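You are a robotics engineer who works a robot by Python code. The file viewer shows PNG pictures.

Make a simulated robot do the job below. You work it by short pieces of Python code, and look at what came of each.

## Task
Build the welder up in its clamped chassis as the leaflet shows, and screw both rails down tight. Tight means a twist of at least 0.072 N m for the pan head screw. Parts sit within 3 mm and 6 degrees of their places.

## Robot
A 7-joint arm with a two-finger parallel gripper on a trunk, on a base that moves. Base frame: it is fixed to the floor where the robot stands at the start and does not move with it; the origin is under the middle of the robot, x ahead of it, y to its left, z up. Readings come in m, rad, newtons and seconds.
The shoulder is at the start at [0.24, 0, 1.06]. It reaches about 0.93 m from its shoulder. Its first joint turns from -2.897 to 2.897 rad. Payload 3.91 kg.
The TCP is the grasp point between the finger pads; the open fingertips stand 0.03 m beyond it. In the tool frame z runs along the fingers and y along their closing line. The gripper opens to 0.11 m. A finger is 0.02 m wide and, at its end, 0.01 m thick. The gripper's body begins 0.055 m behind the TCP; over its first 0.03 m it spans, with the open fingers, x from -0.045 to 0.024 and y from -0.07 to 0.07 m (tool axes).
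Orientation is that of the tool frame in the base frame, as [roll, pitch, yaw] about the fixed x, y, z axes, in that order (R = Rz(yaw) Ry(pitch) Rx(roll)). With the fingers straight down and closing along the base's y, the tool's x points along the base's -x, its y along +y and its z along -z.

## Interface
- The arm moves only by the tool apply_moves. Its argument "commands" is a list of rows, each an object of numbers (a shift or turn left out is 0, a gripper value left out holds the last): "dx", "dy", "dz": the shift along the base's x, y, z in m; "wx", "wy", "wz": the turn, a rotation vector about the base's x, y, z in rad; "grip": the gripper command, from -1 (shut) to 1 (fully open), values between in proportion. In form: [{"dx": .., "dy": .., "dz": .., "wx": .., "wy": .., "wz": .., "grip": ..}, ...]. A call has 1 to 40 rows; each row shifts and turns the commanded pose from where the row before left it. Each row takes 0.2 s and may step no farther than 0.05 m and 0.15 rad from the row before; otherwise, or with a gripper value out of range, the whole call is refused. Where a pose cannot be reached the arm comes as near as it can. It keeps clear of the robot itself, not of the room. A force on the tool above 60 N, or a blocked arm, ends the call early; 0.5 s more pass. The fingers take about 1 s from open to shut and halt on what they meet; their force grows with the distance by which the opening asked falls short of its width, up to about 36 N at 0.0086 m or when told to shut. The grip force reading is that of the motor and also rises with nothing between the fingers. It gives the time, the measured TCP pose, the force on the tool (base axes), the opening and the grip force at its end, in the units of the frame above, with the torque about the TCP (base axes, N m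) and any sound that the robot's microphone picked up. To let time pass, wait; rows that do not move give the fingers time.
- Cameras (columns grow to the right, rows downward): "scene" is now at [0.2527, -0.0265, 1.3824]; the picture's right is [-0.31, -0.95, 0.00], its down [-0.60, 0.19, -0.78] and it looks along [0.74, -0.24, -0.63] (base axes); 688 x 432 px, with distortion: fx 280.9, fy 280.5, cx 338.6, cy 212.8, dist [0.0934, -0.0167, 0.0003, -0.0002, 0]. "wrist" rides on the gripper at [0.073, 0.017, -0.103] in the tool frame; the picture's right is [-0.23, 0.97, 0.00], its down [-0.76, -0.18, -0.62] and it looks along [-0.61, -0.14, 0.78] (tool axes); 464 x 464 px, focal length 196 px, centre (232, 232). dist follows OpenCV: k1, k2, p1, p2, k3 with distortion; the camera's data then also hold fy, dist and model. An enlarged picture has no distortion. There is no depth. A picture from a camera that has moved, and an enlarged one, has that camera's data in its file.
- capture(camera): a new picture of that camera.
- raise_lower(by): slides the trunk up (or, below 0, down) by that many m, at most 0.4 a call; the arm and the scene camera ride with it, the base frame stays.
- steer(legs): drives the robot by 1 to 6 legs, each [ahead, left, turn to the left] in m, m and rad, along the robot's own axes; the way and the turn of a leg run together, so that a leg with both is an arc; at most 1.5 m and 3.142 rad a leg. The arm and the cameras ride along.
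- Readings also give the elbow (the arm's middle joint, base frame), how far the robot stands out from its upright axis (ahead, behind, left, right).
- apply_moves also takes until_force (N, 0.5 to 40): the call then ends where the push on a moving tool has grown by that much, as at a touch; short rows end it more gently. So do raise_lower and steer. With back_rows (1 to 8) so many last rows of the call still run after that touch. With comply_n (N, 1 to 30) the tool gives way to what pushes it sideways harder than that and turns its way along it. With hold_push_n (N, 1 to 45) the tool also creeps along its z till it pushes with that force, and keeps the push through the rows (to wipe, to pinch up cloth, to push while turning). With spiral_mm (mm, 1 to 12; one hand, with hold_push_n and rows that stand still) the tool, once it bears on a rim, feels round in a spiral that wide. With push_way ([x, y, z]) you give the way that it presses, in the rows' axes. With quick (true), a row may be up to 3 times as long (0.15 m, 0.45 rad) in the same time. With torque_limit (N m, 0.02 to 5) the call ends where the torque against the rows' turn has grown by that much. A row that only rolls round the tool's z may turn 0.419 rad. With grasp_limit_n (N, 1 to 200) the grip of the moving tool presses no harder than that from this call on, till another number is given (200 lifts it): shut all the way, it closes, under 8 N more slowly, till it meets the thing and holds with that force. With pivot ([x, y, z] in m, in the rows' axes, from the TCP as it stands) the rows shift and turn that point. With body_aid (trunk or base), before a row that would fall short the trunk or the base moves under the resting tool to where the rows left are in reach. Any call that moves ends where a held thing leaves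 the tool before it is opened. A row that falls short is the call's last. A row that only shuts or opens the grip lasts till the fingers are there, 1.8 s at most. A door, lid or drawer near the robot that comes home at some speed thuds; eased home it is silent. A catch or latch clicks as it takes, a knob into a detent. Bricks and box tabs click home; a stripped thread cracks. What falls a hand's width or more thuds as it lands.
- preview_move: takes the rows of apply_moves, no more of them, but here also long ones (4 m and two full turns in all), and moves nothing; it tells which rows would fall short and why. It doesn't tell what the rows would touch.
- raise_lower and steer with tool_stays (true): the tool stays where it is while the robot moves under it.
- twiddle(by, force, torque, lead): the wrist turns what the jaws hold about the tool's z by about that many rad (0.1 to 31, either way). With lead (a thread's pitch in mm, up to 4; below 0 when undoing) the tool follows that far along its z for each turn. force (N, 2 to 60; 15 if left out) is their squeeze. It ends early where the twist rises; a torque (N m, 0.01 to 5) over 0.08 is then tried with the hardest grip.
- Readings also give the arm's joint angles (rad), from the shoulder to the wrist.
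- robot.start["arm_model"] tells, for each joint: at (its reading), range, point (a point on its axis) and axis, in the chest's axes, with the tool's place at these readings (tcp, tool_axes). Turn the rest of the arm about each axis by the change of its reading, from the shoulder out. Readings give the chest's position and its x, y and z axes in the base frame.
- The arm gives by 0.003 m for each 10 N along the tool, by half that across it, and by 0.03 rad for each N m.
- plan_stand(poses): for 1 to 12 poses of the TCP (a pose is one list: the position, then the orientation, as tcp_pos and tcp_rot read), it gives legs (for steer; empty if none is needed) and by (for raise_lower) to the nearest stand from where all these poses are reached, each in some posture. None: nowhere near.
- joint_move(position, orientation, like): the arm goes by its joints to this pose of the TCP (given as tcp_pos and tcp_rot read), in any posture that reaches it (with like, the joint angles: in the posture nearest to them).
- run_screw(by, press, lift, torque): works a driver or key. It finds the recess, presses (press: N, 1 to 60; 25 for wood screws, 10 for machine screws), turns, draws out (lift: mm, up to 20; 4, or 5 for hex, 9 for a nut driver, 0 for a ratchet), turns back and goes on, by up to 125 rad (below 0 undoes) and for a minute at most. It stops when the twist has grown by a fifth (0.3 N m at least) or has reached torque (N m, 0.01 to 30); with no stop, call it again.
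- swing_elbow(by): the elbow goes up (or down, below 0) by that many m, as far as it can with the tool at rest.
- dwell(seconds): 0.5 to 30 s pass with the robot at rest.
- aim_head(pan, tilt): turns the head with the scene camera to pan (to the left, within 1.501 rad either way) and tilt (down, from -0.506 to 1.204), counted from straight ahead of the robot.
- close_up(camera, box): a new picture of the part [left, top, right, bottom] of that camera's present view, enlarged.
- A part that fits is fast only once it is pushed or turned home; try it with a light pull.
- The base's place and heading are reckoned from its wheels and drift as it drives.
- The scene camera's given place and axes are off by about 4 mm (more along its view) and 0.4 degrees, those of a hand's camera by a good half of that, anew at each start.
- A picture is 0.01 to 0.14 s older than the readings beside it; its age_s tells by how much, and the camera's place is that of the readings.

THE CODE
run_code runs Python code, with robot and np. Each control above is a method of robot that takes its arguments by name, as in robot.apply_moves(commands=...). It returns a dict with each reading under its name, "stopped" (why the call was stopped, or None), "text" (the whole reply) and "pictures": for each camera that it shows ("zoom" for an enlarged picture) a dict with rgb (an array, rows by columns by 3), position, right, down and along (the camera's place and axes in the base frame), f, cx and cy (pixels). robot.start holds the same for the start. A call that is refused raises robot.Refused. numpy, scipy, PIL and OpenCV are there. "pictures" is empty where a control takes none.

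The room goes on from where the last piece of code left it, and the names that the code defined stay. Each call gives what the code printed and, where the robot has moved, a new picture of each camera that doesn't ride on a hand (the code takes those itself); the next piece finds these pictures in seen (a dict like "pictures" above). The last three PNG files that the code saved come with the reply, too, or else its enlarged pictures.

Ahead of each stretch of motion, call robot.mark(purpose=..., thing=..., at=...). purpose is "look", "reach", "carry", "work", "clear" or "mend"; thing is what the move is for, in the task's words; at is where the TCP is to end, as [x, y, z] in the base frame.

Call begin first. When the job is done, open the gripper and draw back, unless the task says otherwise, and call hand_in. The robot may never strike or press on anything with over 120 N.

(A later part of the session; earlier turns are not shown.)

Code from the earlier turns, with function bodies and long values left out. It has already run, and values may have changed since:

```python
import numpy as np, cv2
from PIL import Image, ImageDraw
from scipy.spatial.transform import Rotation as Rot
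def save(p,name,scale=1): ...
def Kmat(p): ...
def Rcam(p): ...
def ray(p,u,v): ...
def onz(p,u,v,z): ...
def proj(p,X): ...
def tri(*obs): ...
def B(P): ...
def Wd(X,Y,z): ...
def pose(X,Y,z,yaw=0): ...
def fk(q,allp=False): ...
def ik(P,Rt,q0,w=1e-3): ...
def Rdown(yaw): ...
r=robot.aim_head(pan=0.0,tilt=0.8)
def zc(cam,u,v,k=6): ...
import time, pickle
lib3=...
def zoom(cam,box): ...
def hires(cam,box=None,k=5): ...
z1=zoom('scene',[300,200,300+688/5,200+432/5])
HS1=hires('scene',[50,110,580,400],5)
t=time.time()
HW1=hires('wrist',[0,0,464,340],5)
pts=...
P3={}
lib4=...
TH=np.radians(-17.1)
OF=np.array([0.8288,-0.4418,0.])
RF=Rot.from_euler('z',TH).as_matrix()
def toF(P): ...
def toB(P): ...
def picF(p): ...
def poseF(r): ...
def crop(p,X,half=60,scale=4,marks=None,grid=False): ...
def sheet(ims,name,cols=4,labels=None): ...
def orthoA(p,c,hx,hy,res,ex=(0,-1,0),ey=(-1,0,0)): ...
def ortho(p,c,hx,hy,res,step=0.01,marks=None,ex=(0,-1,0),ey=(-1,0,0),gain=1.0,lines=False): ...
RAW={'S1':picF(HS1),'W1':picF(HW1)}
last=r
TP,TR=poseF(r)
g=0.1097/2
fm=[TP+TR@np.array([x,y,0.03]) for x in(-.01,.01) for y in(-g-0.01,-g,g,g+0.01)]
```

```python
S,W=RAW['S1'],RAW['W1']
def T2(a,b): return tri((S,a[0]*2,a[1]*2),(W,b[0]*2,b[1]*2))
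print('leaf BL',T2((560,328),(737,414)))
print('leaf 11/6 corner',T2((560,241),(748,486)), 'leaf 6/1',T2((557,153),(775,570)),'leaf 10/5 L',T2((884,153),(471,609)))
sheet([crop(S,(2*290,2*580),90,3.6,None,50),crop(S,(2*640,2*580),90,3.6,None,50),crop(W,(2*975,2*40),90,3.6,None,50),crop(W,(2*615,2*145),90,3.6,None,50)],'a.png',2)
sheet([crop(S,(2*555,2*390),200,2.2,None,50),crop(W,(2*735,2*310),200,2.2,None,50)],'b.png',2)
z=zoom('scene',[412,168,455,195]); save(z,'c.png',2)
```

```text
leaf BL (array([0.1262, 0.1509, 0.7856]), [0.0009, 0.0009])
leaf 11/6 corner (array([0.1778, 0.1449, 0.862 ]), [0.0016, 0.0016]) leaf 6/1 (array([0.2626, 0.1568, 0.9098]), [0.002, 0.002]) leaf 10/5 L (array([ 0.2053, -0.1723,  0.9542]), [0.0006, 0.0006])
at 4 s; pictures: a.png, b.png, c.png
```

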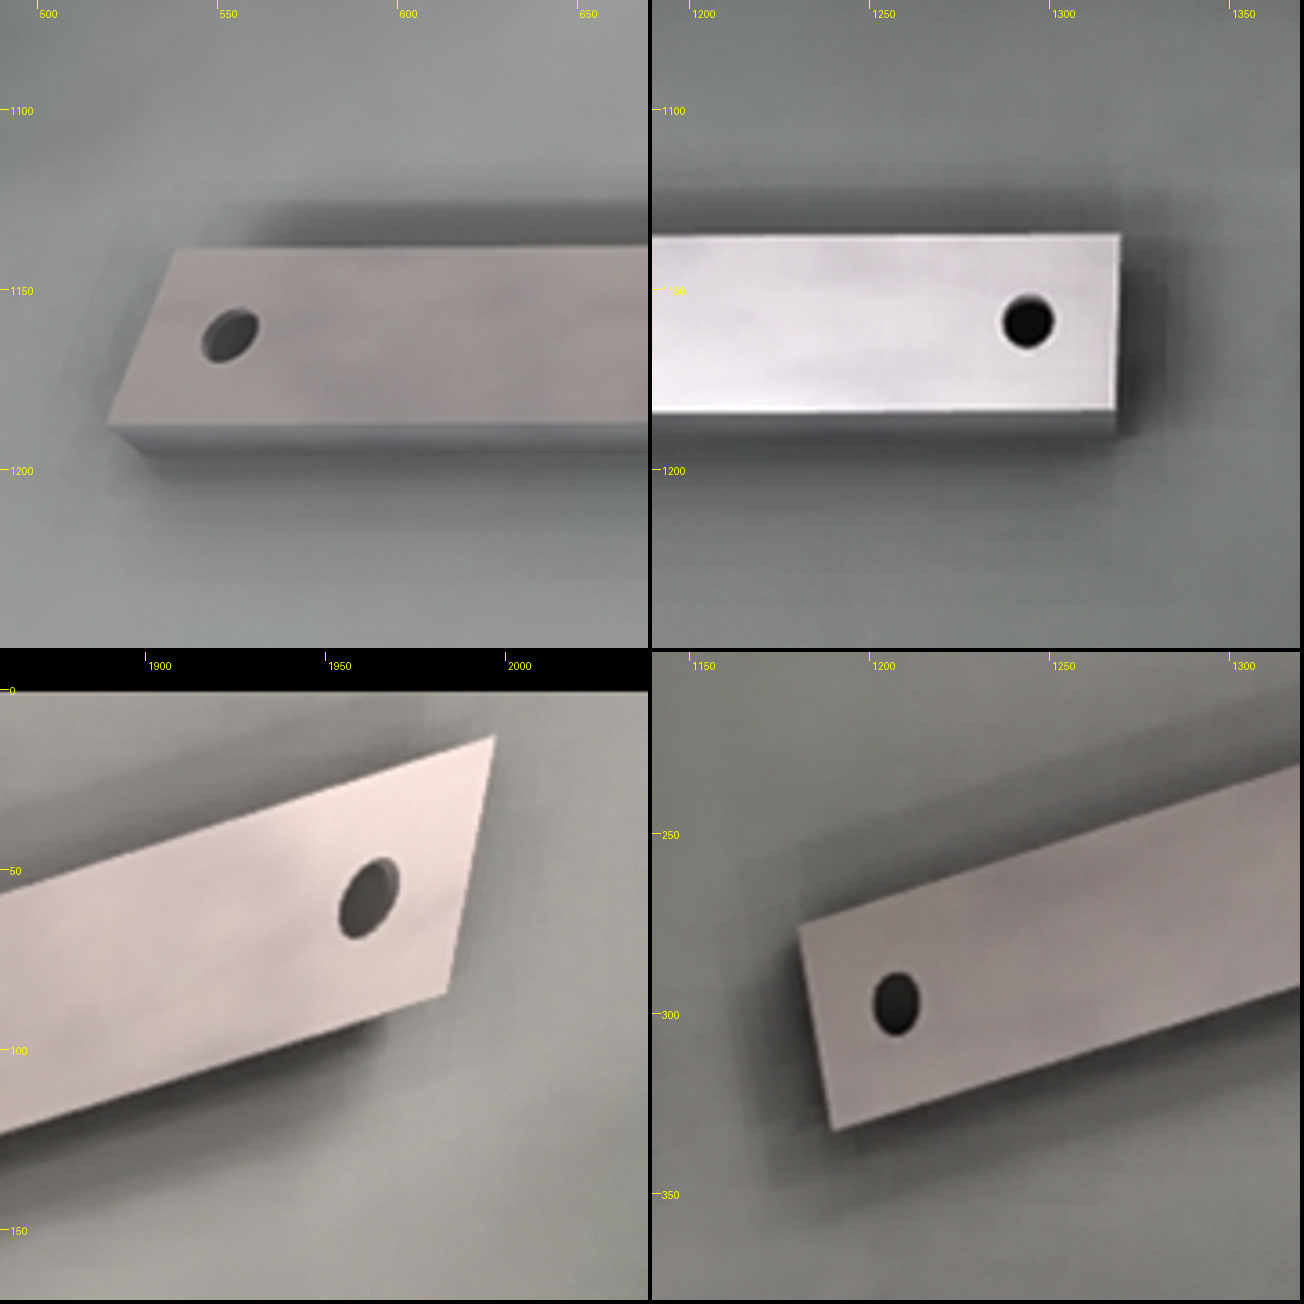

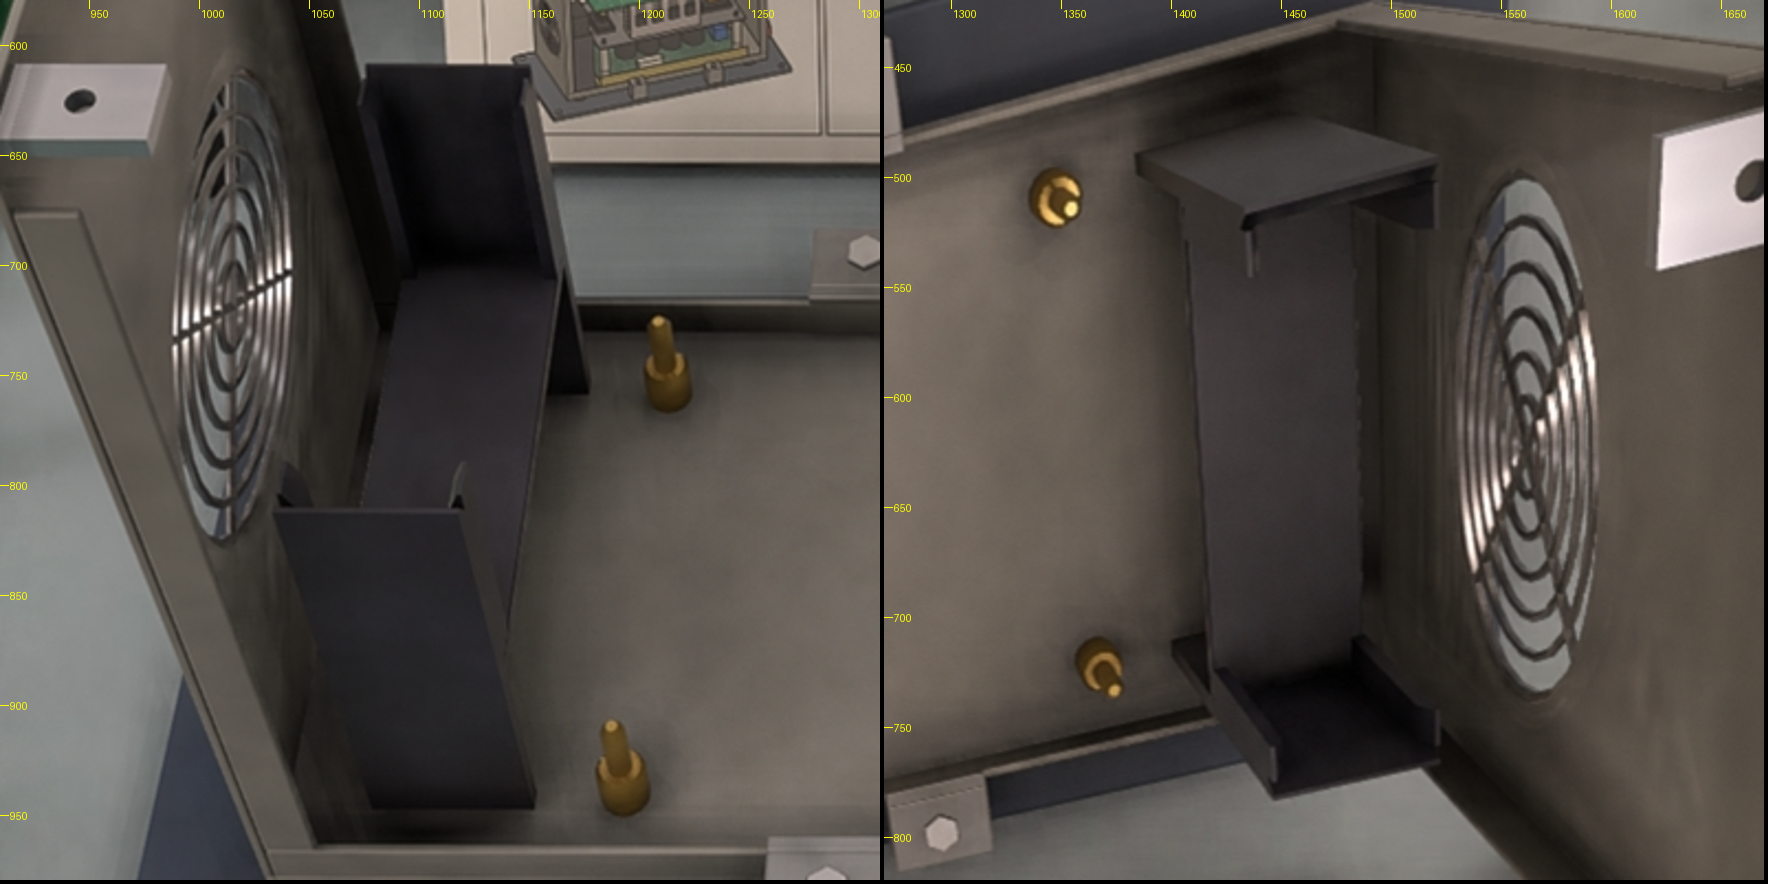

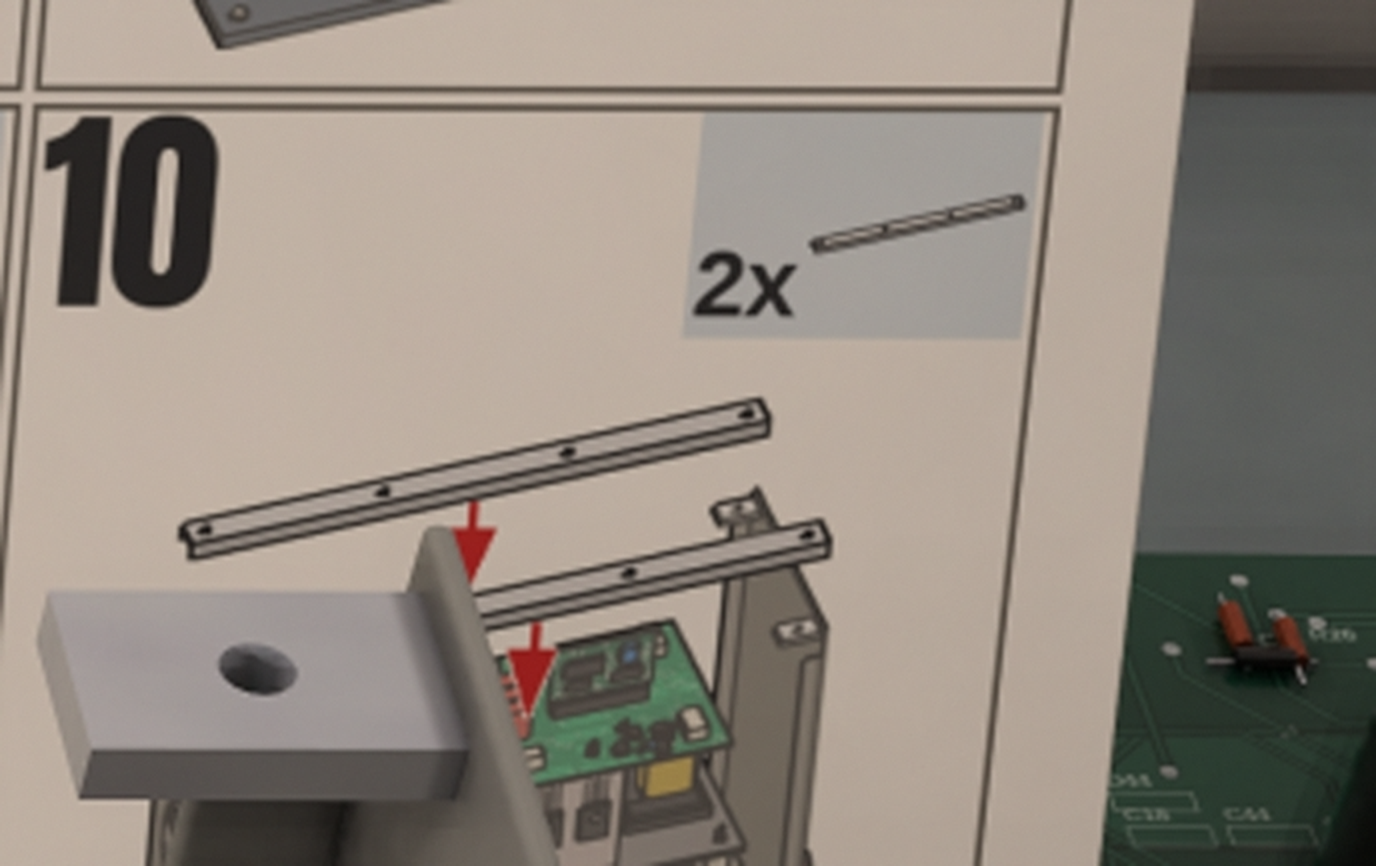

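```python
lib5=r'''
from scipy.spatial.transform import Slerp
ST={}
def upd(r):
    if 'tcp_pos' in r:
        ST['r']=r; ST['P'],ST['R']=poseF(r)
    return r
def RT(yaw,tilt=0,roll=0):
    """degrees; yaw 0: camera towards the robot, -90: camera on the left; tilt>0 leans the hand away from the camera's side"""
    return Rdown(np.radians(yaw))@Rot.from_euler('y',tilt,degrees=True).as_matrix()@Rot.from_euler('x',roll,degrees=True).as_matrix()
def ang(R):
    e=Rot.from_matrix(Rdown(0).T@R).as_euler('ZYX',degrees=True); return np.array([-e[0],e[1],e[2]])
def gcmd(w): return float(np.clip(w/0.055-1,-1,1))
def show(r=None):
    r=r or ST['r']; P,R=poseF(r)
    print('t=%.1f'%r['time'],'P',P*1000,'ypr',np.round(ang(R),2),'F',np.round(np.array(r['contact_force'])@RF,1),'T',np.round(np.array(r['wrist_torque'])@RF,2),'w %.1f'%(r['grip_width']*1000),'ff',r['finger_force'],'elb',np.round(toF(r['elbow']),3),'q',np.round(r['joint angles'],2),'STOP: %s'%r['stopped'] if r['stopped'] else '')
    known=('time','tcp_pos','tcp_rot','contact_force','wrist_torque','grip_width','finger_force','joint angles','elbow','trunk travel','robot x','stands out','chest','head pan')
    for l in r['text'].split('\n'):
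        if not l.startswith(known): print('   >',l)
def plan(wps,v=0.045,w=0.13,ease=True,start=None):
    """wps: (P,R[,opening or None[,blend]]); returns poses of the rows"""
    P0,R0=start if start else (ST['P'],ST['R'])
    Ps=[np.array(P0,float)];Rs=[Rot.from_matrix(R0)];Gs=[None];Bs=[0]
    for x in wps:
        Ps.append(np.array(x[0],float));Rs.append(Rot.from_matrix(x[1]) if x[1] is not None else Rs[-1]);Gs.append(x[2] if len(x)>2 else None);Bs.append(x[3] if len(x)>3 else 0.04)
    n=len(Ps)
    def seg(i,t): return Ps[i]+(Ps[i+1]-Ps[i])*t, Rs[i]*Rot.from_rotvec((Rs[i].inv()*Rs[i+1]).as_rotvec()*t)
    def mix(a,b,t): return a[0]+(b[0]-a[0])*t, a[1]*Rot.from_rotvec((a[1].inv()*b[1]).as_rotvec()*t)
    L=[max(np.linalg.norm(Ps[i+1]-Ps[i]),0.3*(Rs[i].inv()*Rs[i+1]).magnitude(),1e-6) for i in range(n-1)]
    fin=[0]+[min(Bs[i]/L[i],.5) for i in range(1,n-1)]; fout=[min(Bs[i+1]/L[i],.5) for i in range(n-2)]+[0]
    D=[];I=[]
    for i in range(n-1):
        for t in np.linspace(fin[i],1-fout[i],30): D.append(seg(i,t));I.append(i+1)
        if i<n-2 and fout[i]>0:
            a=seg(i,1-fout[i]);b=seg(i,1);c=seg(i+1,fin[i+1])
            for t in np.linspace(0,1,16)[1:-1]: D.append(mix(mix(a,b,t),mix(b,c,t),t));I.append(i+1 if t<.5 else i+2)
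    s=np.r_[0,np.cumsum([max(np.linalg.norm(D[k+1][0]-D[k][0])/v,(D[k][1].inv()*D[k+1][1]).magnitude()/w)+1e-9 for k in range(len(D)-1)])]
    tot=s[-1]
    for N in range(1,400):
        sp=np.array([min(1,(k+1)*0.4,(N-k)*0.33) for k in range(N)]) if ease else np.ones(N)
        if sp.sum()>=tot-1e-6: break
    ss=np.cumsum(sp)/sp.sum()*tot; out=[]
    for x in ss:
        k=min(np.searchsorted(s,x,side='right')-1,len(D)-2); t=np.clip((x-s[k])/(s[k+1]-s[k]),0,1)
        p,r_=mix(D[k],D[k+1],t); g=[Gs[j] for j in range(I[k]+1) if Gs[j] is not None]
        out.append((p,r_,g[-1] if g else None))
    return [(Ps[0],Rs[0],None)]+out
def rows_of(pl):
    rows=[]
    for a,b in zip(pl[:-1],pl[1:]):
        d=RF@(b[0]-a[0]);w_=RF@(b[1]*a[1].inv()).as_rotvec()
        row=dict(dx=float(d[0]),dy=float(d[1]),dz=float(d[2]),wx=float(w_[0]),wy=float(w_[1]),wz=float(w_[2]))
        if b[2] is not None: row['grip']=gcmd(b[2])
        rows.append(row)
    return rows
def prev(wps,**k):
    rows=rows_of(plan(wps,**k)); r=robot.preview_move(commands=rows[:40]); print(len(rows),'rows:',r['text'])
def go(wps,v=0.045,w=0.13,ease=True,tail=0,start=None,quiet=False,**kw):
    rows=rows_of(plan(wps,v,w,ease,start))+[dict(dx=0.)]*tail
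    while rows:
        r=upd(robot.apply_moves(commands=rows[:40],**kw)); rows=rows[40:]
        if r['stopped']: break
    if not quiet or r['stopped']: show(r)
    return r
def grip(wd,n=1,**kw):
    r=upd(robot.apply_moves(commands=[dict(grip=gcmd(wd))]*n,**kw)); show(r); return r
def mark(purpose,thing,P): robot.mark(purpose=purpose,thing=thing,at=[round(float(x),4) for x in toB(P)])
def snap(name,cam,box=None,k=5):
    p=picF(hires(cam,box,k)); p['tcp']=(ST['P'].copy(),ST['R'].copy()); p['w']=ST['r']['grip_width']; p['name']=name; RAW[name]=p; return p
'''
open('lib5.py','w').write(lib5); exec(lib5)
RAW['W1']['name']='W1'; RAW['S1']['name']='S1'
upd(last); show()
print(ang(RT(-90,20,5)))
prev([((0.12,0.30,1.15),RT(-70)),((0.225,0.385,0.98),RT(-90)),((0.225,0.385,0.835),RT(-90))])
```

```text
t=3.9 P [ -37.8928    2.7809 1244.5   ] ypr [ 0.28 -0.06 -0.03] F [0.1 0.2 0.1] T [-0.02  0.03  0.  ] w 109.7 ff 0.0 elb [-0.219 -0.255  1.276] q [ 1.19  2.14 -0.84  1.81 -0.76  2.01 -2.11] 
[-90.  20.   5.]
20 rows: every row is in reach
at 4 s; pictures: scene
```

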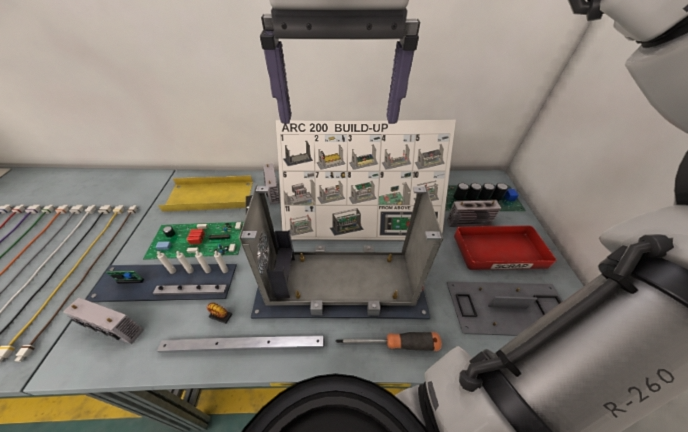

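```python
mark('reach','yellow liner',(0.225,0.385,0.99))
upd(robot.raise_lower(by=0.10,tool_stays=True)); show()
S2=snap('S2','scene',[50,110,600,432],5)
go([((0.12,0.28,1.16),RT(-65),0.04,0.12),((0.225,0.385,0.99),RT(-90),0.03)])
W2=snap('W2','wrist',[0,0,464,320],5); save(W2,'a.png',0.6); save(S2,'b.png',0.5)
```

```text
t=5.9 P [ -39.2236    1.3253 1244.4   ] ypr [ 0.28  0.06 -0.03] F [-0.6 -0.4  0.5] T [ 0.02 -0.02  0.  ] w 109.7 ff 0.0 elb [-0.221 -0.289  1.328] q [ 1.23  2.   -0.94  2.07 -0.86  1.84 -2.06] 
t=9.6 P [225.7439 385.102  988.2   ] ypr [-90.31  -0.23   0.26] F [-0.1 -0.   0.9] T [-0.02 -0.04  0.  ] w 29.7 ff 0.1 elb [-0.011  0.113  1.197] q [-0.22  1.7  -1.77  0.74 -1.34  1.54 -0.62] 
   > joints allow a turn about the tool's z of: [3.665, -2.269]
at 10 s; pictures: scene, a.png, b.png
```

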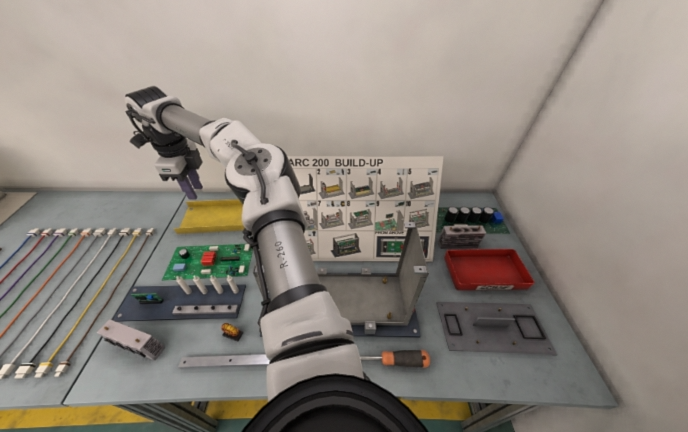

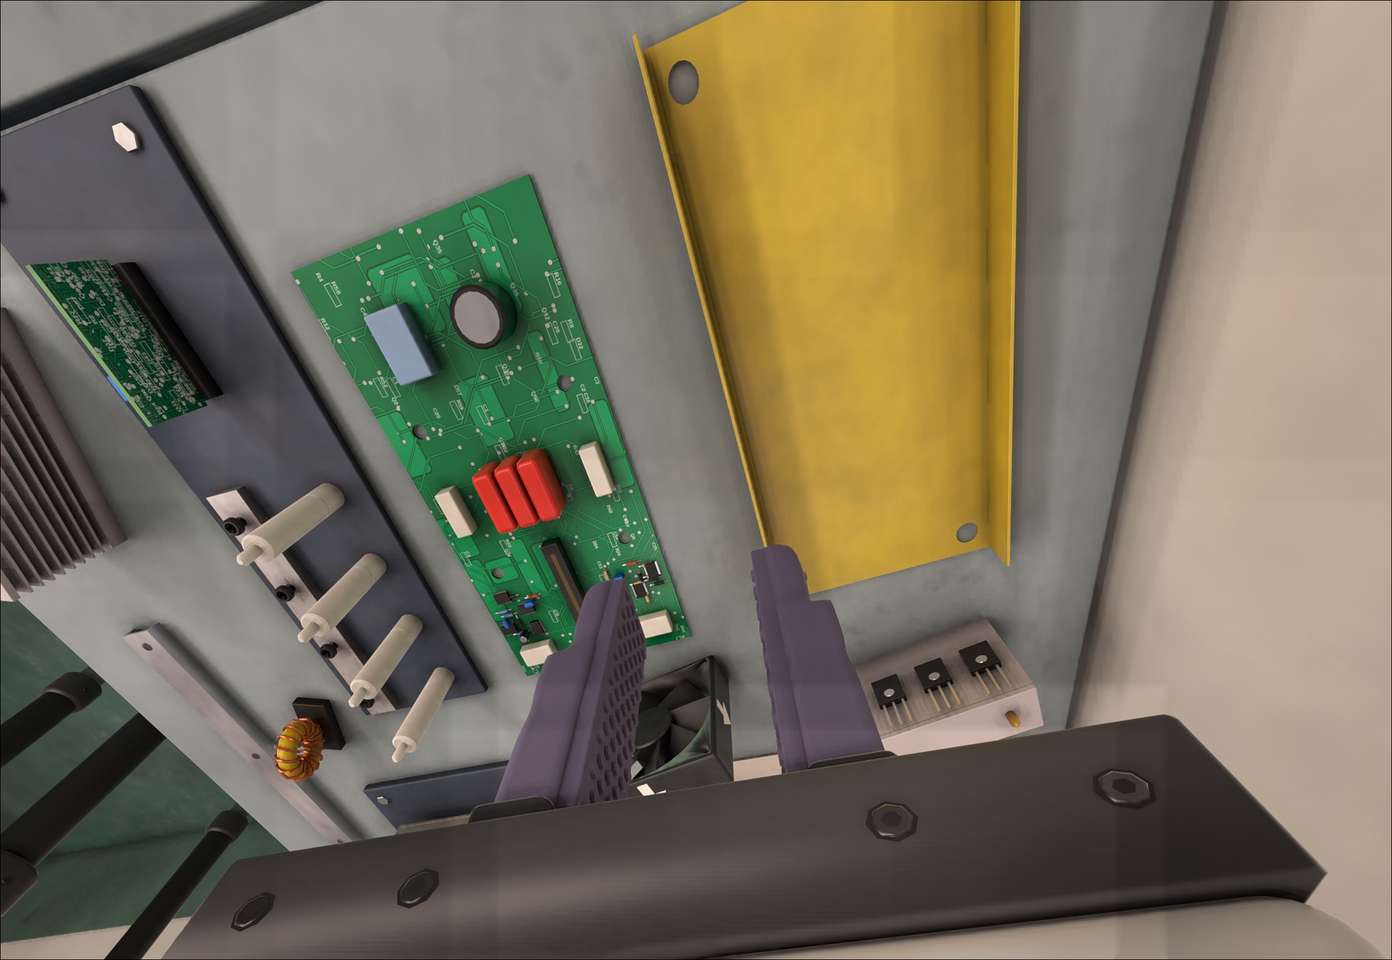

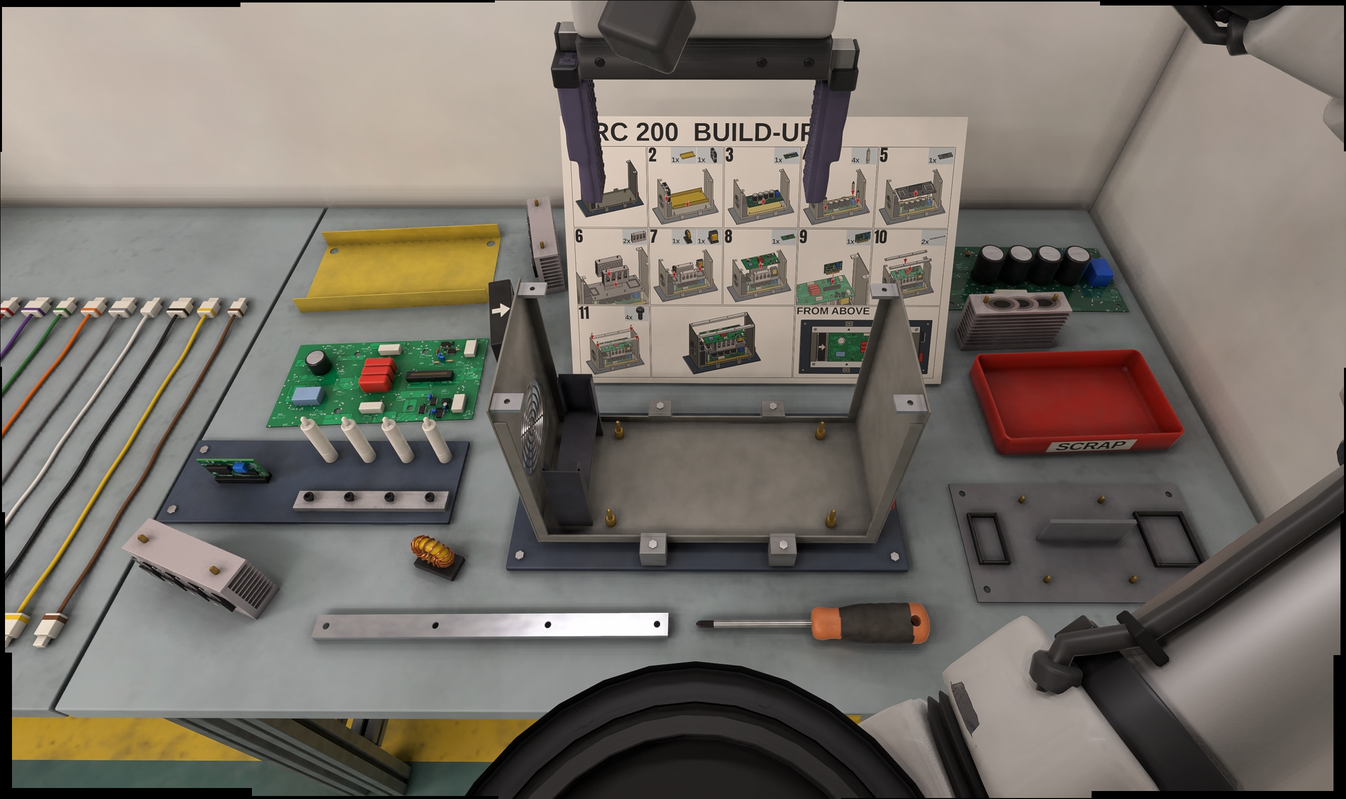

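```python
lib6=r'''
from scipy.sparse import lil_matrix
CAL=dict(scene=np.zeros(6),wrist=np.zeros(6)); VC={}; LM={}; OBS={}
def fixp(p,c,vc=None):
    R=Rcam(p); q=dict(p)
    pos=np.array(p['position'])+R@c[:3]; R=R@Rot.from_rotvec(c[3:6]).as_matrix()
    if vc is not None:
        piv=p['tcp'][0] if p['cam']=='wrist' else pos
        Rv=Rot.from_rotvec(vc[3:6]).as_matrix(); pos=piv+Rv@(pos-piv)+vc[:3]; R=Rv@R
    q['position']=pos; q['right'],q['down'],q['along']=R[:,0],R[:,1],R[:,2]; return q
def V(n): p=RAW[n]; return fixp(p,CAL[p['cam']],VC.get(n))
def plane_axes(nrm):
    nrm=np.array(nrm,float);nrm/=np.linalg.norm(nrm)
    ex=np.array([0,-1.,0]);ex=ex-nrm*(ex@nrm);ex/=np.linalg.norm(ex); return ex,np.cross(ex,nrm)
def inview(p,X,m=15):
    c=(np.array(X)-p['position'])@Rcam(p)
    if c[2]<0.02: return False
    u,v=proj(p,X); return m<u<p['rgb'].shape[1]-m and m<v<p['rgb'].shape[0]-m
def gray(a,blur):
    g=cv2.cvtColor(a,cv2.COLOR_RGB2GRAY).astype(np.float32); return cv2.GaussianBlur(g,(0,0),blur) if blur>0.3 else g
def match(pa,pb,X,nrm=(0,0,1),h=0.005,srch=0.005,res=0.00015):
    ex,ey=plane_axes(nrm)
    def gsd(p):
        d=np.array(X)-p['position'];r_=np.linalg.norm(d);return (d@p['along'])**2/r_/p['f']/np.sqrt(max(abs(d@np.array(nrm))/r_,.2))
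    ga,gb=gsd(pa),gsd(pb);gm=max(ga,gb)*1.1
    a=gray(orthoA(pa,X,h,h,res,ex,ey),np.sqrt(gm**2-ga**2)/res*.8); b=gray(orthoA(pb,X,h+srch,h+srch,res,ex,ey),np.sqrt(gm**2-gb**2)/res*.8)
    if a.std()<1.5: return None,0
    m=cv2.matchTemplate(b,a,cv2.TM_CCOEFF_NORMED); _,sc,_,(x,y)=cv2.minMaxLoc(m)
    if x in(0,m.shape[1]-1) or y in(0,m.shape[0]-1): return None,0
    dx=.5*(m[y,x-1]-m[y,x+1])/(m[y,x-1]-2*m[y,x]+m[y,x+1]-1e-9);dy=.5*(m[y-1,x]-m[y+1,x])/(m[y-1,x]-2*m[y,x]+m[y+1,x]-1e-9)
    return np.array(X)+ex*(x+dx-(m.shape[1]-1)/2)*res+ey*(y+dy-(m.shape[0]-1)/2)*res,sc
def addlm(name,ref,X,nrm=(0,0,1),h=0.005,static=True):
    LM[name]=dict(X=np.array(X,float),ref=ref,nrm=nrm,h=h,static=static); OBS[(ref,name)]=proj(V(ref),X)
def observe(view,names=None,thr=0.8,srch=0.004):
    p=V(view);n=0;Vs={}
    for name in (names if names is not None else [k for k in LM if LM[k]['static']]):
        L=LM[name]
        if view==L['ref'] or not inview(p,L['X']): continue
        if L['ref'] not in Vs: Vs[L['ref']]=V(L['ref'])
        pr=Vs[L['ref']]; o,d=ray(pr,*OBS[(L['ref'],name)]); nr=np.array(L['nrm']); X=o+d*((L['X']-o)@nr)/(d@nr)
        Y,sc=match(pr,p,X,L['nrm'],L['h'],srch); OBS.pop((view,name),None)
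        if Y is not None and sc>thr: OBS[(view,name)]=proj(p,Y); n+=1
    return n
def BA(sp=0.0003,sr=0.0007,verbose=True,extra=None,sig=0.7):
    cnt={}
    for (v_,n) in OBS: cnt[n]=cnt.get(n,0)+1
    ob=[(v_,n) for (v_,n) in OBS if cnt[n]>=2]; views=sorted({v_ for v_,n in ob}); names=sorted({n for v_,n in ob})
    vi={v_:i for i,v_ in enumerate(views)};ni={n:i for i,n in enumerate(names)}
    x=np.r_[CAL['scene'],CAL['wrist'],np.concatenate([VC.get(v_,np.zeros(6)) for v_ in views]),np.concatenate([LM[n]['X'] for n in names])]
    o2=12+6*len(views); idx={v_:np.array([ni[n] for (w_,n) in ob if w_==v_]) for v_ in views}; uv={v_:np.array([OBS[(w_,n)] for (w_,n) in ob if w_==v_]) for v_ in views}
    pri=np.r_[[.004]*2,.006,[.007]*3,[.0025]*2,.0035,[.004]*3,np.tile([sp]*3+[sr]*3,len(views))]
    def rv(v_,c,vc,X):
        p=RAW[v_];q=fixp(p,c,vc);R=np.array([q['right'],q['down'],q['along']]).T;C=(X-q['position'])@R
        return ((C[:,:2]/C[:,2:]*p['f']+[p['cx'],p['cy']])-uv[v_]).ravel()/sig
    import scipy.sparse as sps, scipy.sparse.linalg as spl
    for it in range(12):
        I=[];J=[];D=[];rr=[];row=0;errs={}
        for v_ in views:
            co=0 if RAW[v_]['cam']=='scene' else 6; vo=12+6*vi[v_]; c=x[co:co+6];vc=x[vo:vo+6];X=x[o2:].reshape(-1,3)[idx[v_]]
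            r0=rv(v_,c,vc,X);e=np.linalg.norm(r0.reshape(-1,2),axis=1);errs[v_]=e*sig; wt=np.repeat(1/np.sqrt(1+(e/(8 if it<2 else 1.5))**2),2);rows=row+np.arange(len(r0))
            for k in range(6):
                d=np.zeros(6);d[k]=1e-6
                I+=[rows,rows];J+=[np.full(len(r0),co+k),np.full(len(r0),vo+k)];D+=[(rv(v_,c+d,vc,X)-r0)/1e-6*wt,(rv(v_,c,vc+d,X)-r0)/1e-6*wt]
            for k in range(3):
                d=np.zeros(3);d[k]=1e-6; I.append(rows);J.append(np.repeat(o2+3*idx[v_]+k,2));D.append((rv(v_,c,vc,X+d)-r0)/1e-6*wt)
            rr.append(r0*wt);row+=len(r0)
        I.append(row+np.arange(o2));J.append(np.arange(o2));D.append(1/pri);rr.append(x[:o2]/pri);row+=o2
        for fn in (extra or EXTRA):
            r0=fn(x[:6],x[6:12],{n:x[o2+3*i:o2+3*i+3] for n,i in ni.items()});rows=row+np.arange(len(r0))
            cols=list(range(12))+[o2+3*ni[n]+k for n in getattr(fn,'names',[]) if n in ni for k in range(3)]
            for k in cols:
                y=x.copy();y[k]+=1e-6;I.append(rows);J.append(np.full(len(r0),k));D.append((fn(y[:6],y[6:12],{n:y[o2+3*i:o2+3*i+3] for n,i in ni.items()})-r0)/1e-6)
            rr.append(r0);row+=len(r0)
        Jm=sps.csr_matrix((np.concatenate(D),(np.concatenate(I),np.concatenate(J))),shape=(row,len(x)));r_=np.concatenate(rr)
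        H=(Jm.T@Jm+sps.eye(len(x))*1e3).tocsc(); lu=spl.splu(H); x=x-lu.solve(Jm.T@r_)
    CAL['scene'],CAL['wrist']=x[:6],x[6:12]
    for v_ in views: VC[v_]=x[12+6*vi[v_]:18+6*vi[v_]]
    for n in names: LM[n]['X']=x[o2+3*ni[n]:o2+3*ni[n]+3]
    if verbose:
        sd=np.sqrt(np.diag(lu.solve(np.eye(len(x))[:,:12])[:12]))
        print('scene',np.round(CAL['scene']*1e3,2),'+-',np.round(sd[:6]*1e3,2));print('wrist',np.round(CAL['wrist']*1e3,2),'+-',np.round(sd[6:]*1e3,2))
        for v_ in (views if verbose is True else [a for a in verbose if a in vi]): print(v_,len(idx[v_]),'med %.2f'%np.median(errs[v_]),'>3px:',int((errs[v_]>3).sum()),np.round(VC[v_]*1e3,2))
    return ob,errs
EXTRA=[]
'''
open('lib6.py','w').write(lib6); exec(lib6)
for n in('W1','W2'):
    p=RAW[n];TP,TR=p['tcp'];print((p['position']-TP)@TR,Rot.from_matrix(TR.T@Rcam(p)).as_rotvec())
print(RAW['S1']['position'],RAW['S2']['position'],RAW['S1']['along'],RAW['S2']['along'],RAW['S1']['right'],RAW['S2']['right'])
# chassis and bench landmarks
for n in ('tabFL','tabFR','tabBR','jigFL','jigFR','clFL','clFR','clBL','clBR','kitB','r1','r2','r3','r4','mFL','mBR'):
    X=toF(P3[n]); a=pts[n][0]; addlm(n,'S1',onz(V('S1'),a[0]*2,a[1]*2,X[2]),h=0.006 if n[:3]!='tab' else 0.005)
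addlm('tabBL','S1',onz(V('S1'),507*2,199*2,1.026))
addlm('kitF','S1',onz(V('S1'),113*2,457*2,0.796),h=0.007)
addlm('mBL','S1',onz(V('S1'),984*2,441*2,0.790))
# control board features
c=np.array([0.125,0.37,0.790]);res=0.0003
A_=orthoA(V('W2'),c,0.12,0.055,res); g=gray(A_,1); green=((A_[...,1].astype(int)>A_[...,0].astype(int)+25)).astype(np.uint8)
green=cv2.erode(cv2.morphologyEx(green,cv2.MORPH_CLOSE,np.ones((9,9))),np.ones((33,33)))
cs=cv2.goodFeaturesToTrack(g,40,0.02,25,mask=green)[:,0]
for i,(x,y) in enumerate(cs): addlm('cb%d'%i,'W2',c+np.array([-(y-(A_.shape[0]-1)/2)*res,-(x-(A_.shape[1]-1)/2)*res,0]),h=0.006)
# leaflet features
nl=np.array([-np.cos(np.radians(25)),0,np.sin(np.radians(25))]);cl=np.array([0.128,0,0.79]);ex,ey=plane_axes(nl);print(ex,ey)
cc=cl+np.array([0,-0.045,0])-ey*0.12
sheet([ortho(V(n),cc,0.21,0.14,0.0007,None,ex=ex,ey=ey) for n in('S1','S2','W1')],'a.png',2)
sheet([ortho(V(n),c,0.12,0.055,0.0004) for n in('S1','S2','W1','W2')],'b.png',2)
```

```text
[ 0.0734  0.0171 -0.1033] [-0.477  -0.6005  1.7259]
[ 0.0737  0.0173 -0.103 ] [-0.4786 -0.6042  1.7229]
[-0.3424  0.003   1.3719] [-0.3424  0.003   1.4703] [ 0.6964  0.0022 -0.7177] [ 0.6963  0.0022 -0.7178] [ 0.0032 -1.      0.    ] [ 0.0033 -0.9999  0.    ]
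[ 0. -1.  0.] [-0.4226 -0.     -0.9063]
at 10 s; pictures: a.png, b.png
```

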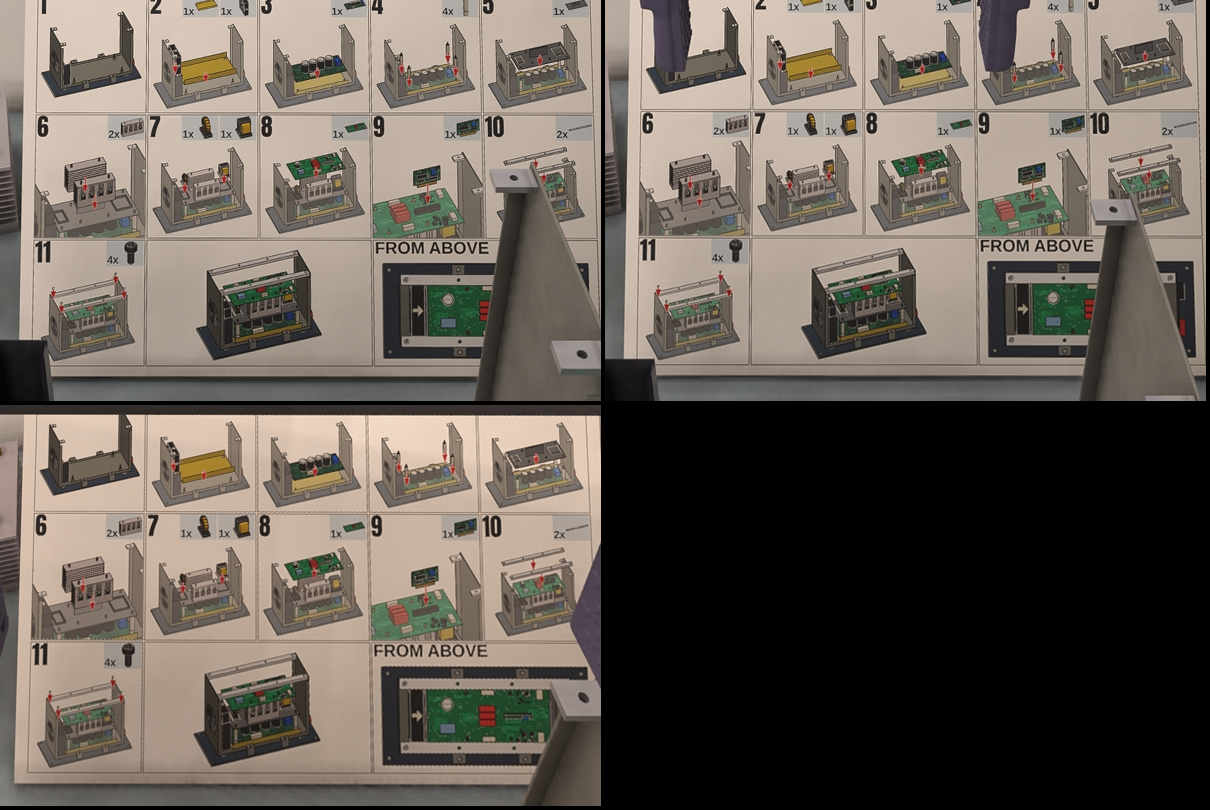

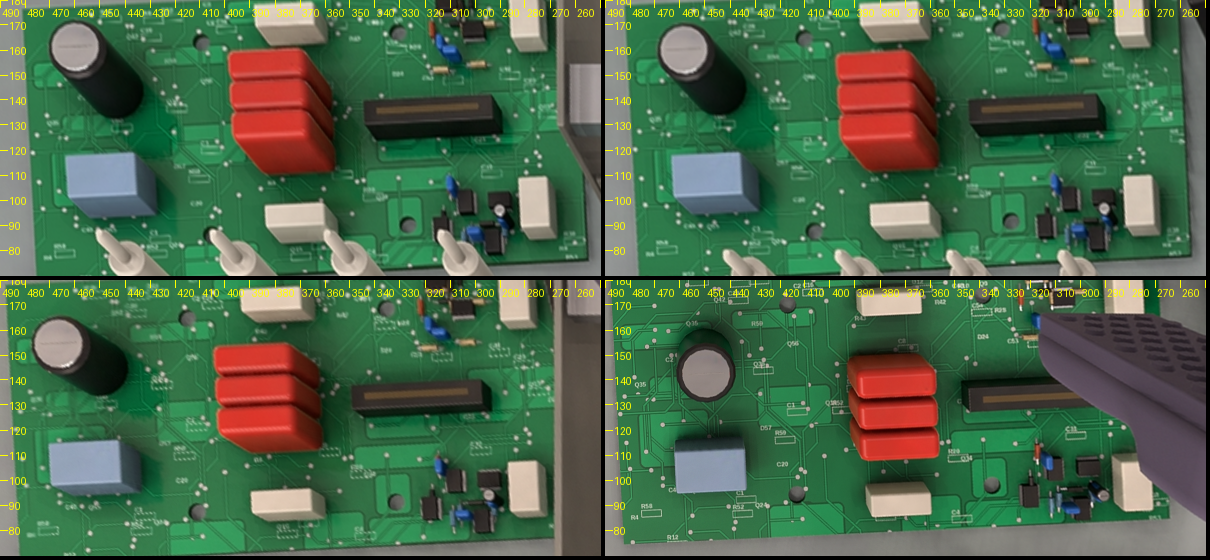

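```python
nl=np.array([-np.cos(np.radians(22)),0,np.sin(np.radians(22))]);ex,ey=plane_axes(nl);cc=cl+np.array([0,-0.045,0])-ey*0.12
res=0.0005;A_=orthoA(V('S1'),cc,0.2,0.125,res,ex,ey);g=gray(A_,1.2)
m=np.zeros(g.shape,np.uint8);m[10:-25,30:620]=1
for i,(x,y) in enumerate(cv2.goodFeaturesToTrack(g,50,0.05,35,mask=m)[:,0]):
    addlm('lf%d'%i,'S1',cc+ex*(x-(g.shape[1]-1)/2)*res+ey*(y-(g.shape[0]-1)/2)*res,nl,0.007)
for v_ in('S1','S2','W1','W2'): print(v_,observe(v_,srch=0.011,thr=0.8))
ob,errs=BA()
for v_ in('S1','S2','W1','W2'): print(v_,observe(v_,srch=0.003,thr=0.75))
ob,errs=BA()
for n in LM:
    if n[:2] not in('cb','lf'): print(n,LM[n]['X']*1e3,[v_ for v_,k in ob if k==n])
print(np.round(np.sort([LM[n]['X'][2] for n in LM if n[:2]=='cb' and (('S2',n) in ob or ('W1',n) in ob)])*1e3,1))
```

```text
S1 21
S2 89
W1 92
W2 1
scene [ 1.01 -1.14 -5.45 -4.91  0.16 -0.42] +- [1.81 1.91 2.44 2.4  2.05 2.45]
wrist [ 0.32 -0.63  1.49  1.02 -4.29 -3.03] +- [1.24 1.51 2.09 2.44 1.85 2.44]
S1 89 med 0.04 >3px: 0 [ 0.04 -0.   -0.12 -0.02  0.12  0.  ]
S2 89 med 0.05 >3px: 0 [-0.05 -0.    0.14  0.01 -0.07  0.  ]
W1 92 med 0.05 >3px: 0 [ 0.    0.   -0.08 -0.15  0.05 -0.32]
W2 30 med 0.06 >3px: 0 [0.   0.   0.07 0.01 0.   0.31]
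S1 21
S2 91
W1 92
W2 4
scene [ 1.23 -1.67 -5.03 -6.78  0.11  0.45] +- [1.77 1.76 2.41 1.63 2.03 2.3 ]
wrist [ 0.12 -0.34  2.19  3.1  -4.29 -2.61] +- [1.22 1.44 2.03 1.52 1.84 2.36]
S1 89 med 0.04 >3px: 0 [-0.01  0.01 -0.11  0.    0.18  0.01]
S2 91 med 0.05 >3px: 0 [ 0.01 -0.02  0.12 -0.   -0.12 -0.01]
W1 92 med 0.04 >3px: 0 [ 0.01  0.01 -0.06 -0.21  0.04 -0.58]
W2 33 med 0.07 >3px: 0 [-0.01  0.    0.05  0.09 -0.07  0.56]
tabFL [ -55.7875  146.481  1024.9313] ['S1', 'S2', 'W1']
tabFR [ -55.5828 -148.594  1024.5726] ['S1', 'S2', 'W1']
tabBR [  53.6408 -149.0251 1024.3907] ['S1', 'S2', 'W1']
jigFL [-74.6775 177.6957 787.9085] ['S1', 'S2', 'W1', 'W2']
jigFR [ -74.3267 -179.1129  787.3798] ['S1', 'S2', 'W1']
clFL [-74.7134  49.8545 816.8996] ['S1', 'S2', 'W1']
clFR [-75.1699 -70.9684 816.71  ] ['S1', 'S2', 'W1']
clBL [ 73.2501  49.7109 816.58  ] ['S1', 'S2', 'W1']
clBR [ 73.9312 -70.863  816.1182] ['S1', 'S2', 'W1']
kitB [ 37.3421 534.1652 785.9262] ['S1', 'S2', 'W2']
r1 [-137.3617  338.9022  788.2528] ['S1', 'S2', 'W1', 'W2']
r2 [-136.2703  241.9302  788.1337] ['S1', 'S2', 'W1', 'W2']
r3 [-135.9543  141.431   787.871 ] ['S1', 'S2', 'W1']
r4 [-134.8456   44.0909  787.666 ] ['S1', 'S2', 'W1']
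mFL [-101.5171 -262.1017  780.6763] ['S1', 'S2', 'W1']
mBR [  -7.6029 -474.295   780.318 ] ['S1', 'S2', 'W1']
tabBL [  53.808   145.5646 1024.5984] ['S1', 'S2']
kitF [-28.4966 533.3547 786.0114] ['S1', 'S2']
mBL [  -7.2699 -261.9193  780.5964] ['S1', 'S2']
[780.1 780.1 780.1 780.1 780.1 780.1 780.1 780.1 780.1 780.1 780.1 780.1 780.1 780.1 780.1 780.1 780.1 780.1 780.1 780.2 780.2 780.2 780.2 780.2 780.2 780.2
 780.2 780.3 780.3]
at 10 s; pictures: none, as the robot has not moved
```

```python
def T(*a):  # view,u,v triples
    X,e=tri(*[(V(a[i]),a[i+1],a[i+2]) for i in range(0,len(a),3)]); return np.round(X*1e3,1),np.round(np.array(e)*1e3,1)
print('flange near-left top',T('S2',293*2,298*2,'W2',636/.6,35/.6,'W1',1065*2,440*2))
print('flange far-right top',T('S2',498*2,224*2,'W2',1009/.6,565/.6))
c=(0.285,0.39,0.7795)
sheet([ortho(V(n),c,0.13,0.075,0.0004) for n in('S2','W2')]+[ortho(V(n),(0.285,0.39,0.808),0.13,0.075,0.0004) for n in('S2','W2')],'a.png',2)
```

```text
flange near-left top (array([233. , 510.1, 803.1]), array([1.5, 0.3, 1.7]))
flange far-right top (array([368.9, 284.2, 802.8]), array([0.1, 0.1]))
at 10 s; pictures: a.png
```

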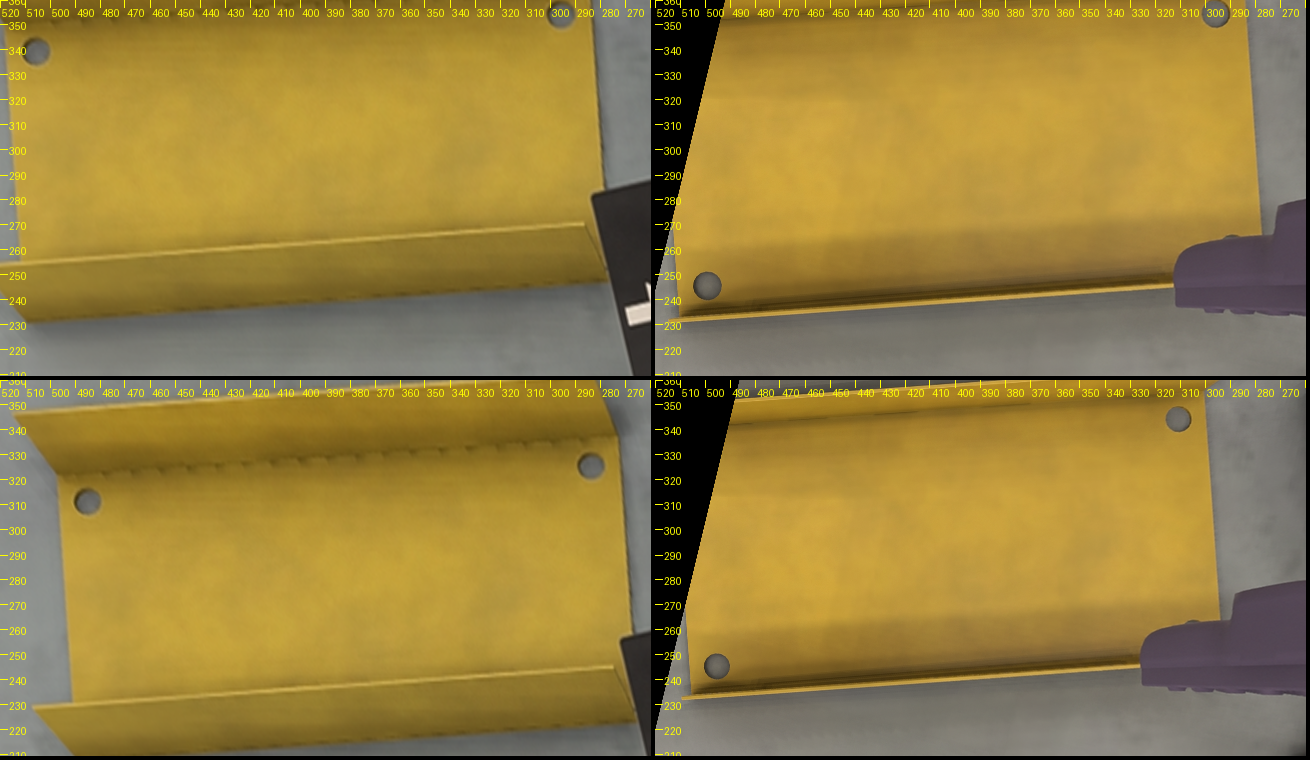

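```python
for n,(a,b) in dict(stFL=((1187.5,909),(1354.5,514)),stBL=((1209,725),(1374,733))).items(): print(n,T('S1',*a,'W1',*b))
print('holder front plate bottom right',T('S1',1152,946,'W1',1385,497))
print('holder front top right',T('S1',1119,812,'W1',1431,522))
print('holder back top right',T('S1',1150,609,'W1',1447,782),'left',T('S1',1076,609,'W1',1522,766))
print('shelf back right',T('S1',1162,705,'W1',1419,722))
print('back plate bottom right',T('S1',1177,758,'W1',1400,711))
print('lip corner FL',T('S1',1032,966,'W1',1491,420))
for nm,X in dict(stFL=(-0.0485,0.092,0.829),stFR=(-0.0485,-0.118,0.829),stBL=(0.0455,0.092,0.829),stBR=(0.0455,-0.118,0.829)).items(): LM[nm+'0']=dict(X=np.array(X),static=False)
ims=[];
for n in('S1','S2','W1'):
    for nm in('stFL','stFR','stBL','stBR'): ims.append(crop(V(n),LM[nm+'0']['X'],32,5,[LM[nm+'0']['X']],10))
sheet(ims,'a.png',4)
sheet([ortho(V(n),(0,-0.002,0.810),0.18,0.09,0.0003) for n in('S2','W1')],'b.png',1)
```

```text
stFL (array([-48.2,  91.3, 829.1]), array([0., 0.]))
stBL (array([ 45.6,  91.1, 829.5]), array([0., 0.]))
holder front plate bottom right (array([-47.6, 110.6, 795. ]), array([0., 0.]))
holder front top right (array([-48.2, 109.2, 904. ]), array([0.4, 0.4]))
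holder back top right (array([ 48.9, 109. , 909.2]), array([0., 0.])) left (array([ 49.7, 140.9, 908.2]), array([0.1, 0.1]))
shelf back right (array([ 37.4, 108.6, 856.2]), array([0.2, 0.2]))
back plate bottom right (array([ 46.2, 109.1, 801.6]), array([0.1, 0.1]))
lip corner FL (array([-67.5, 154.9, 815.9]), array([0.9, 0.9]))
at 10 s; pictures: a.png, b.png
```

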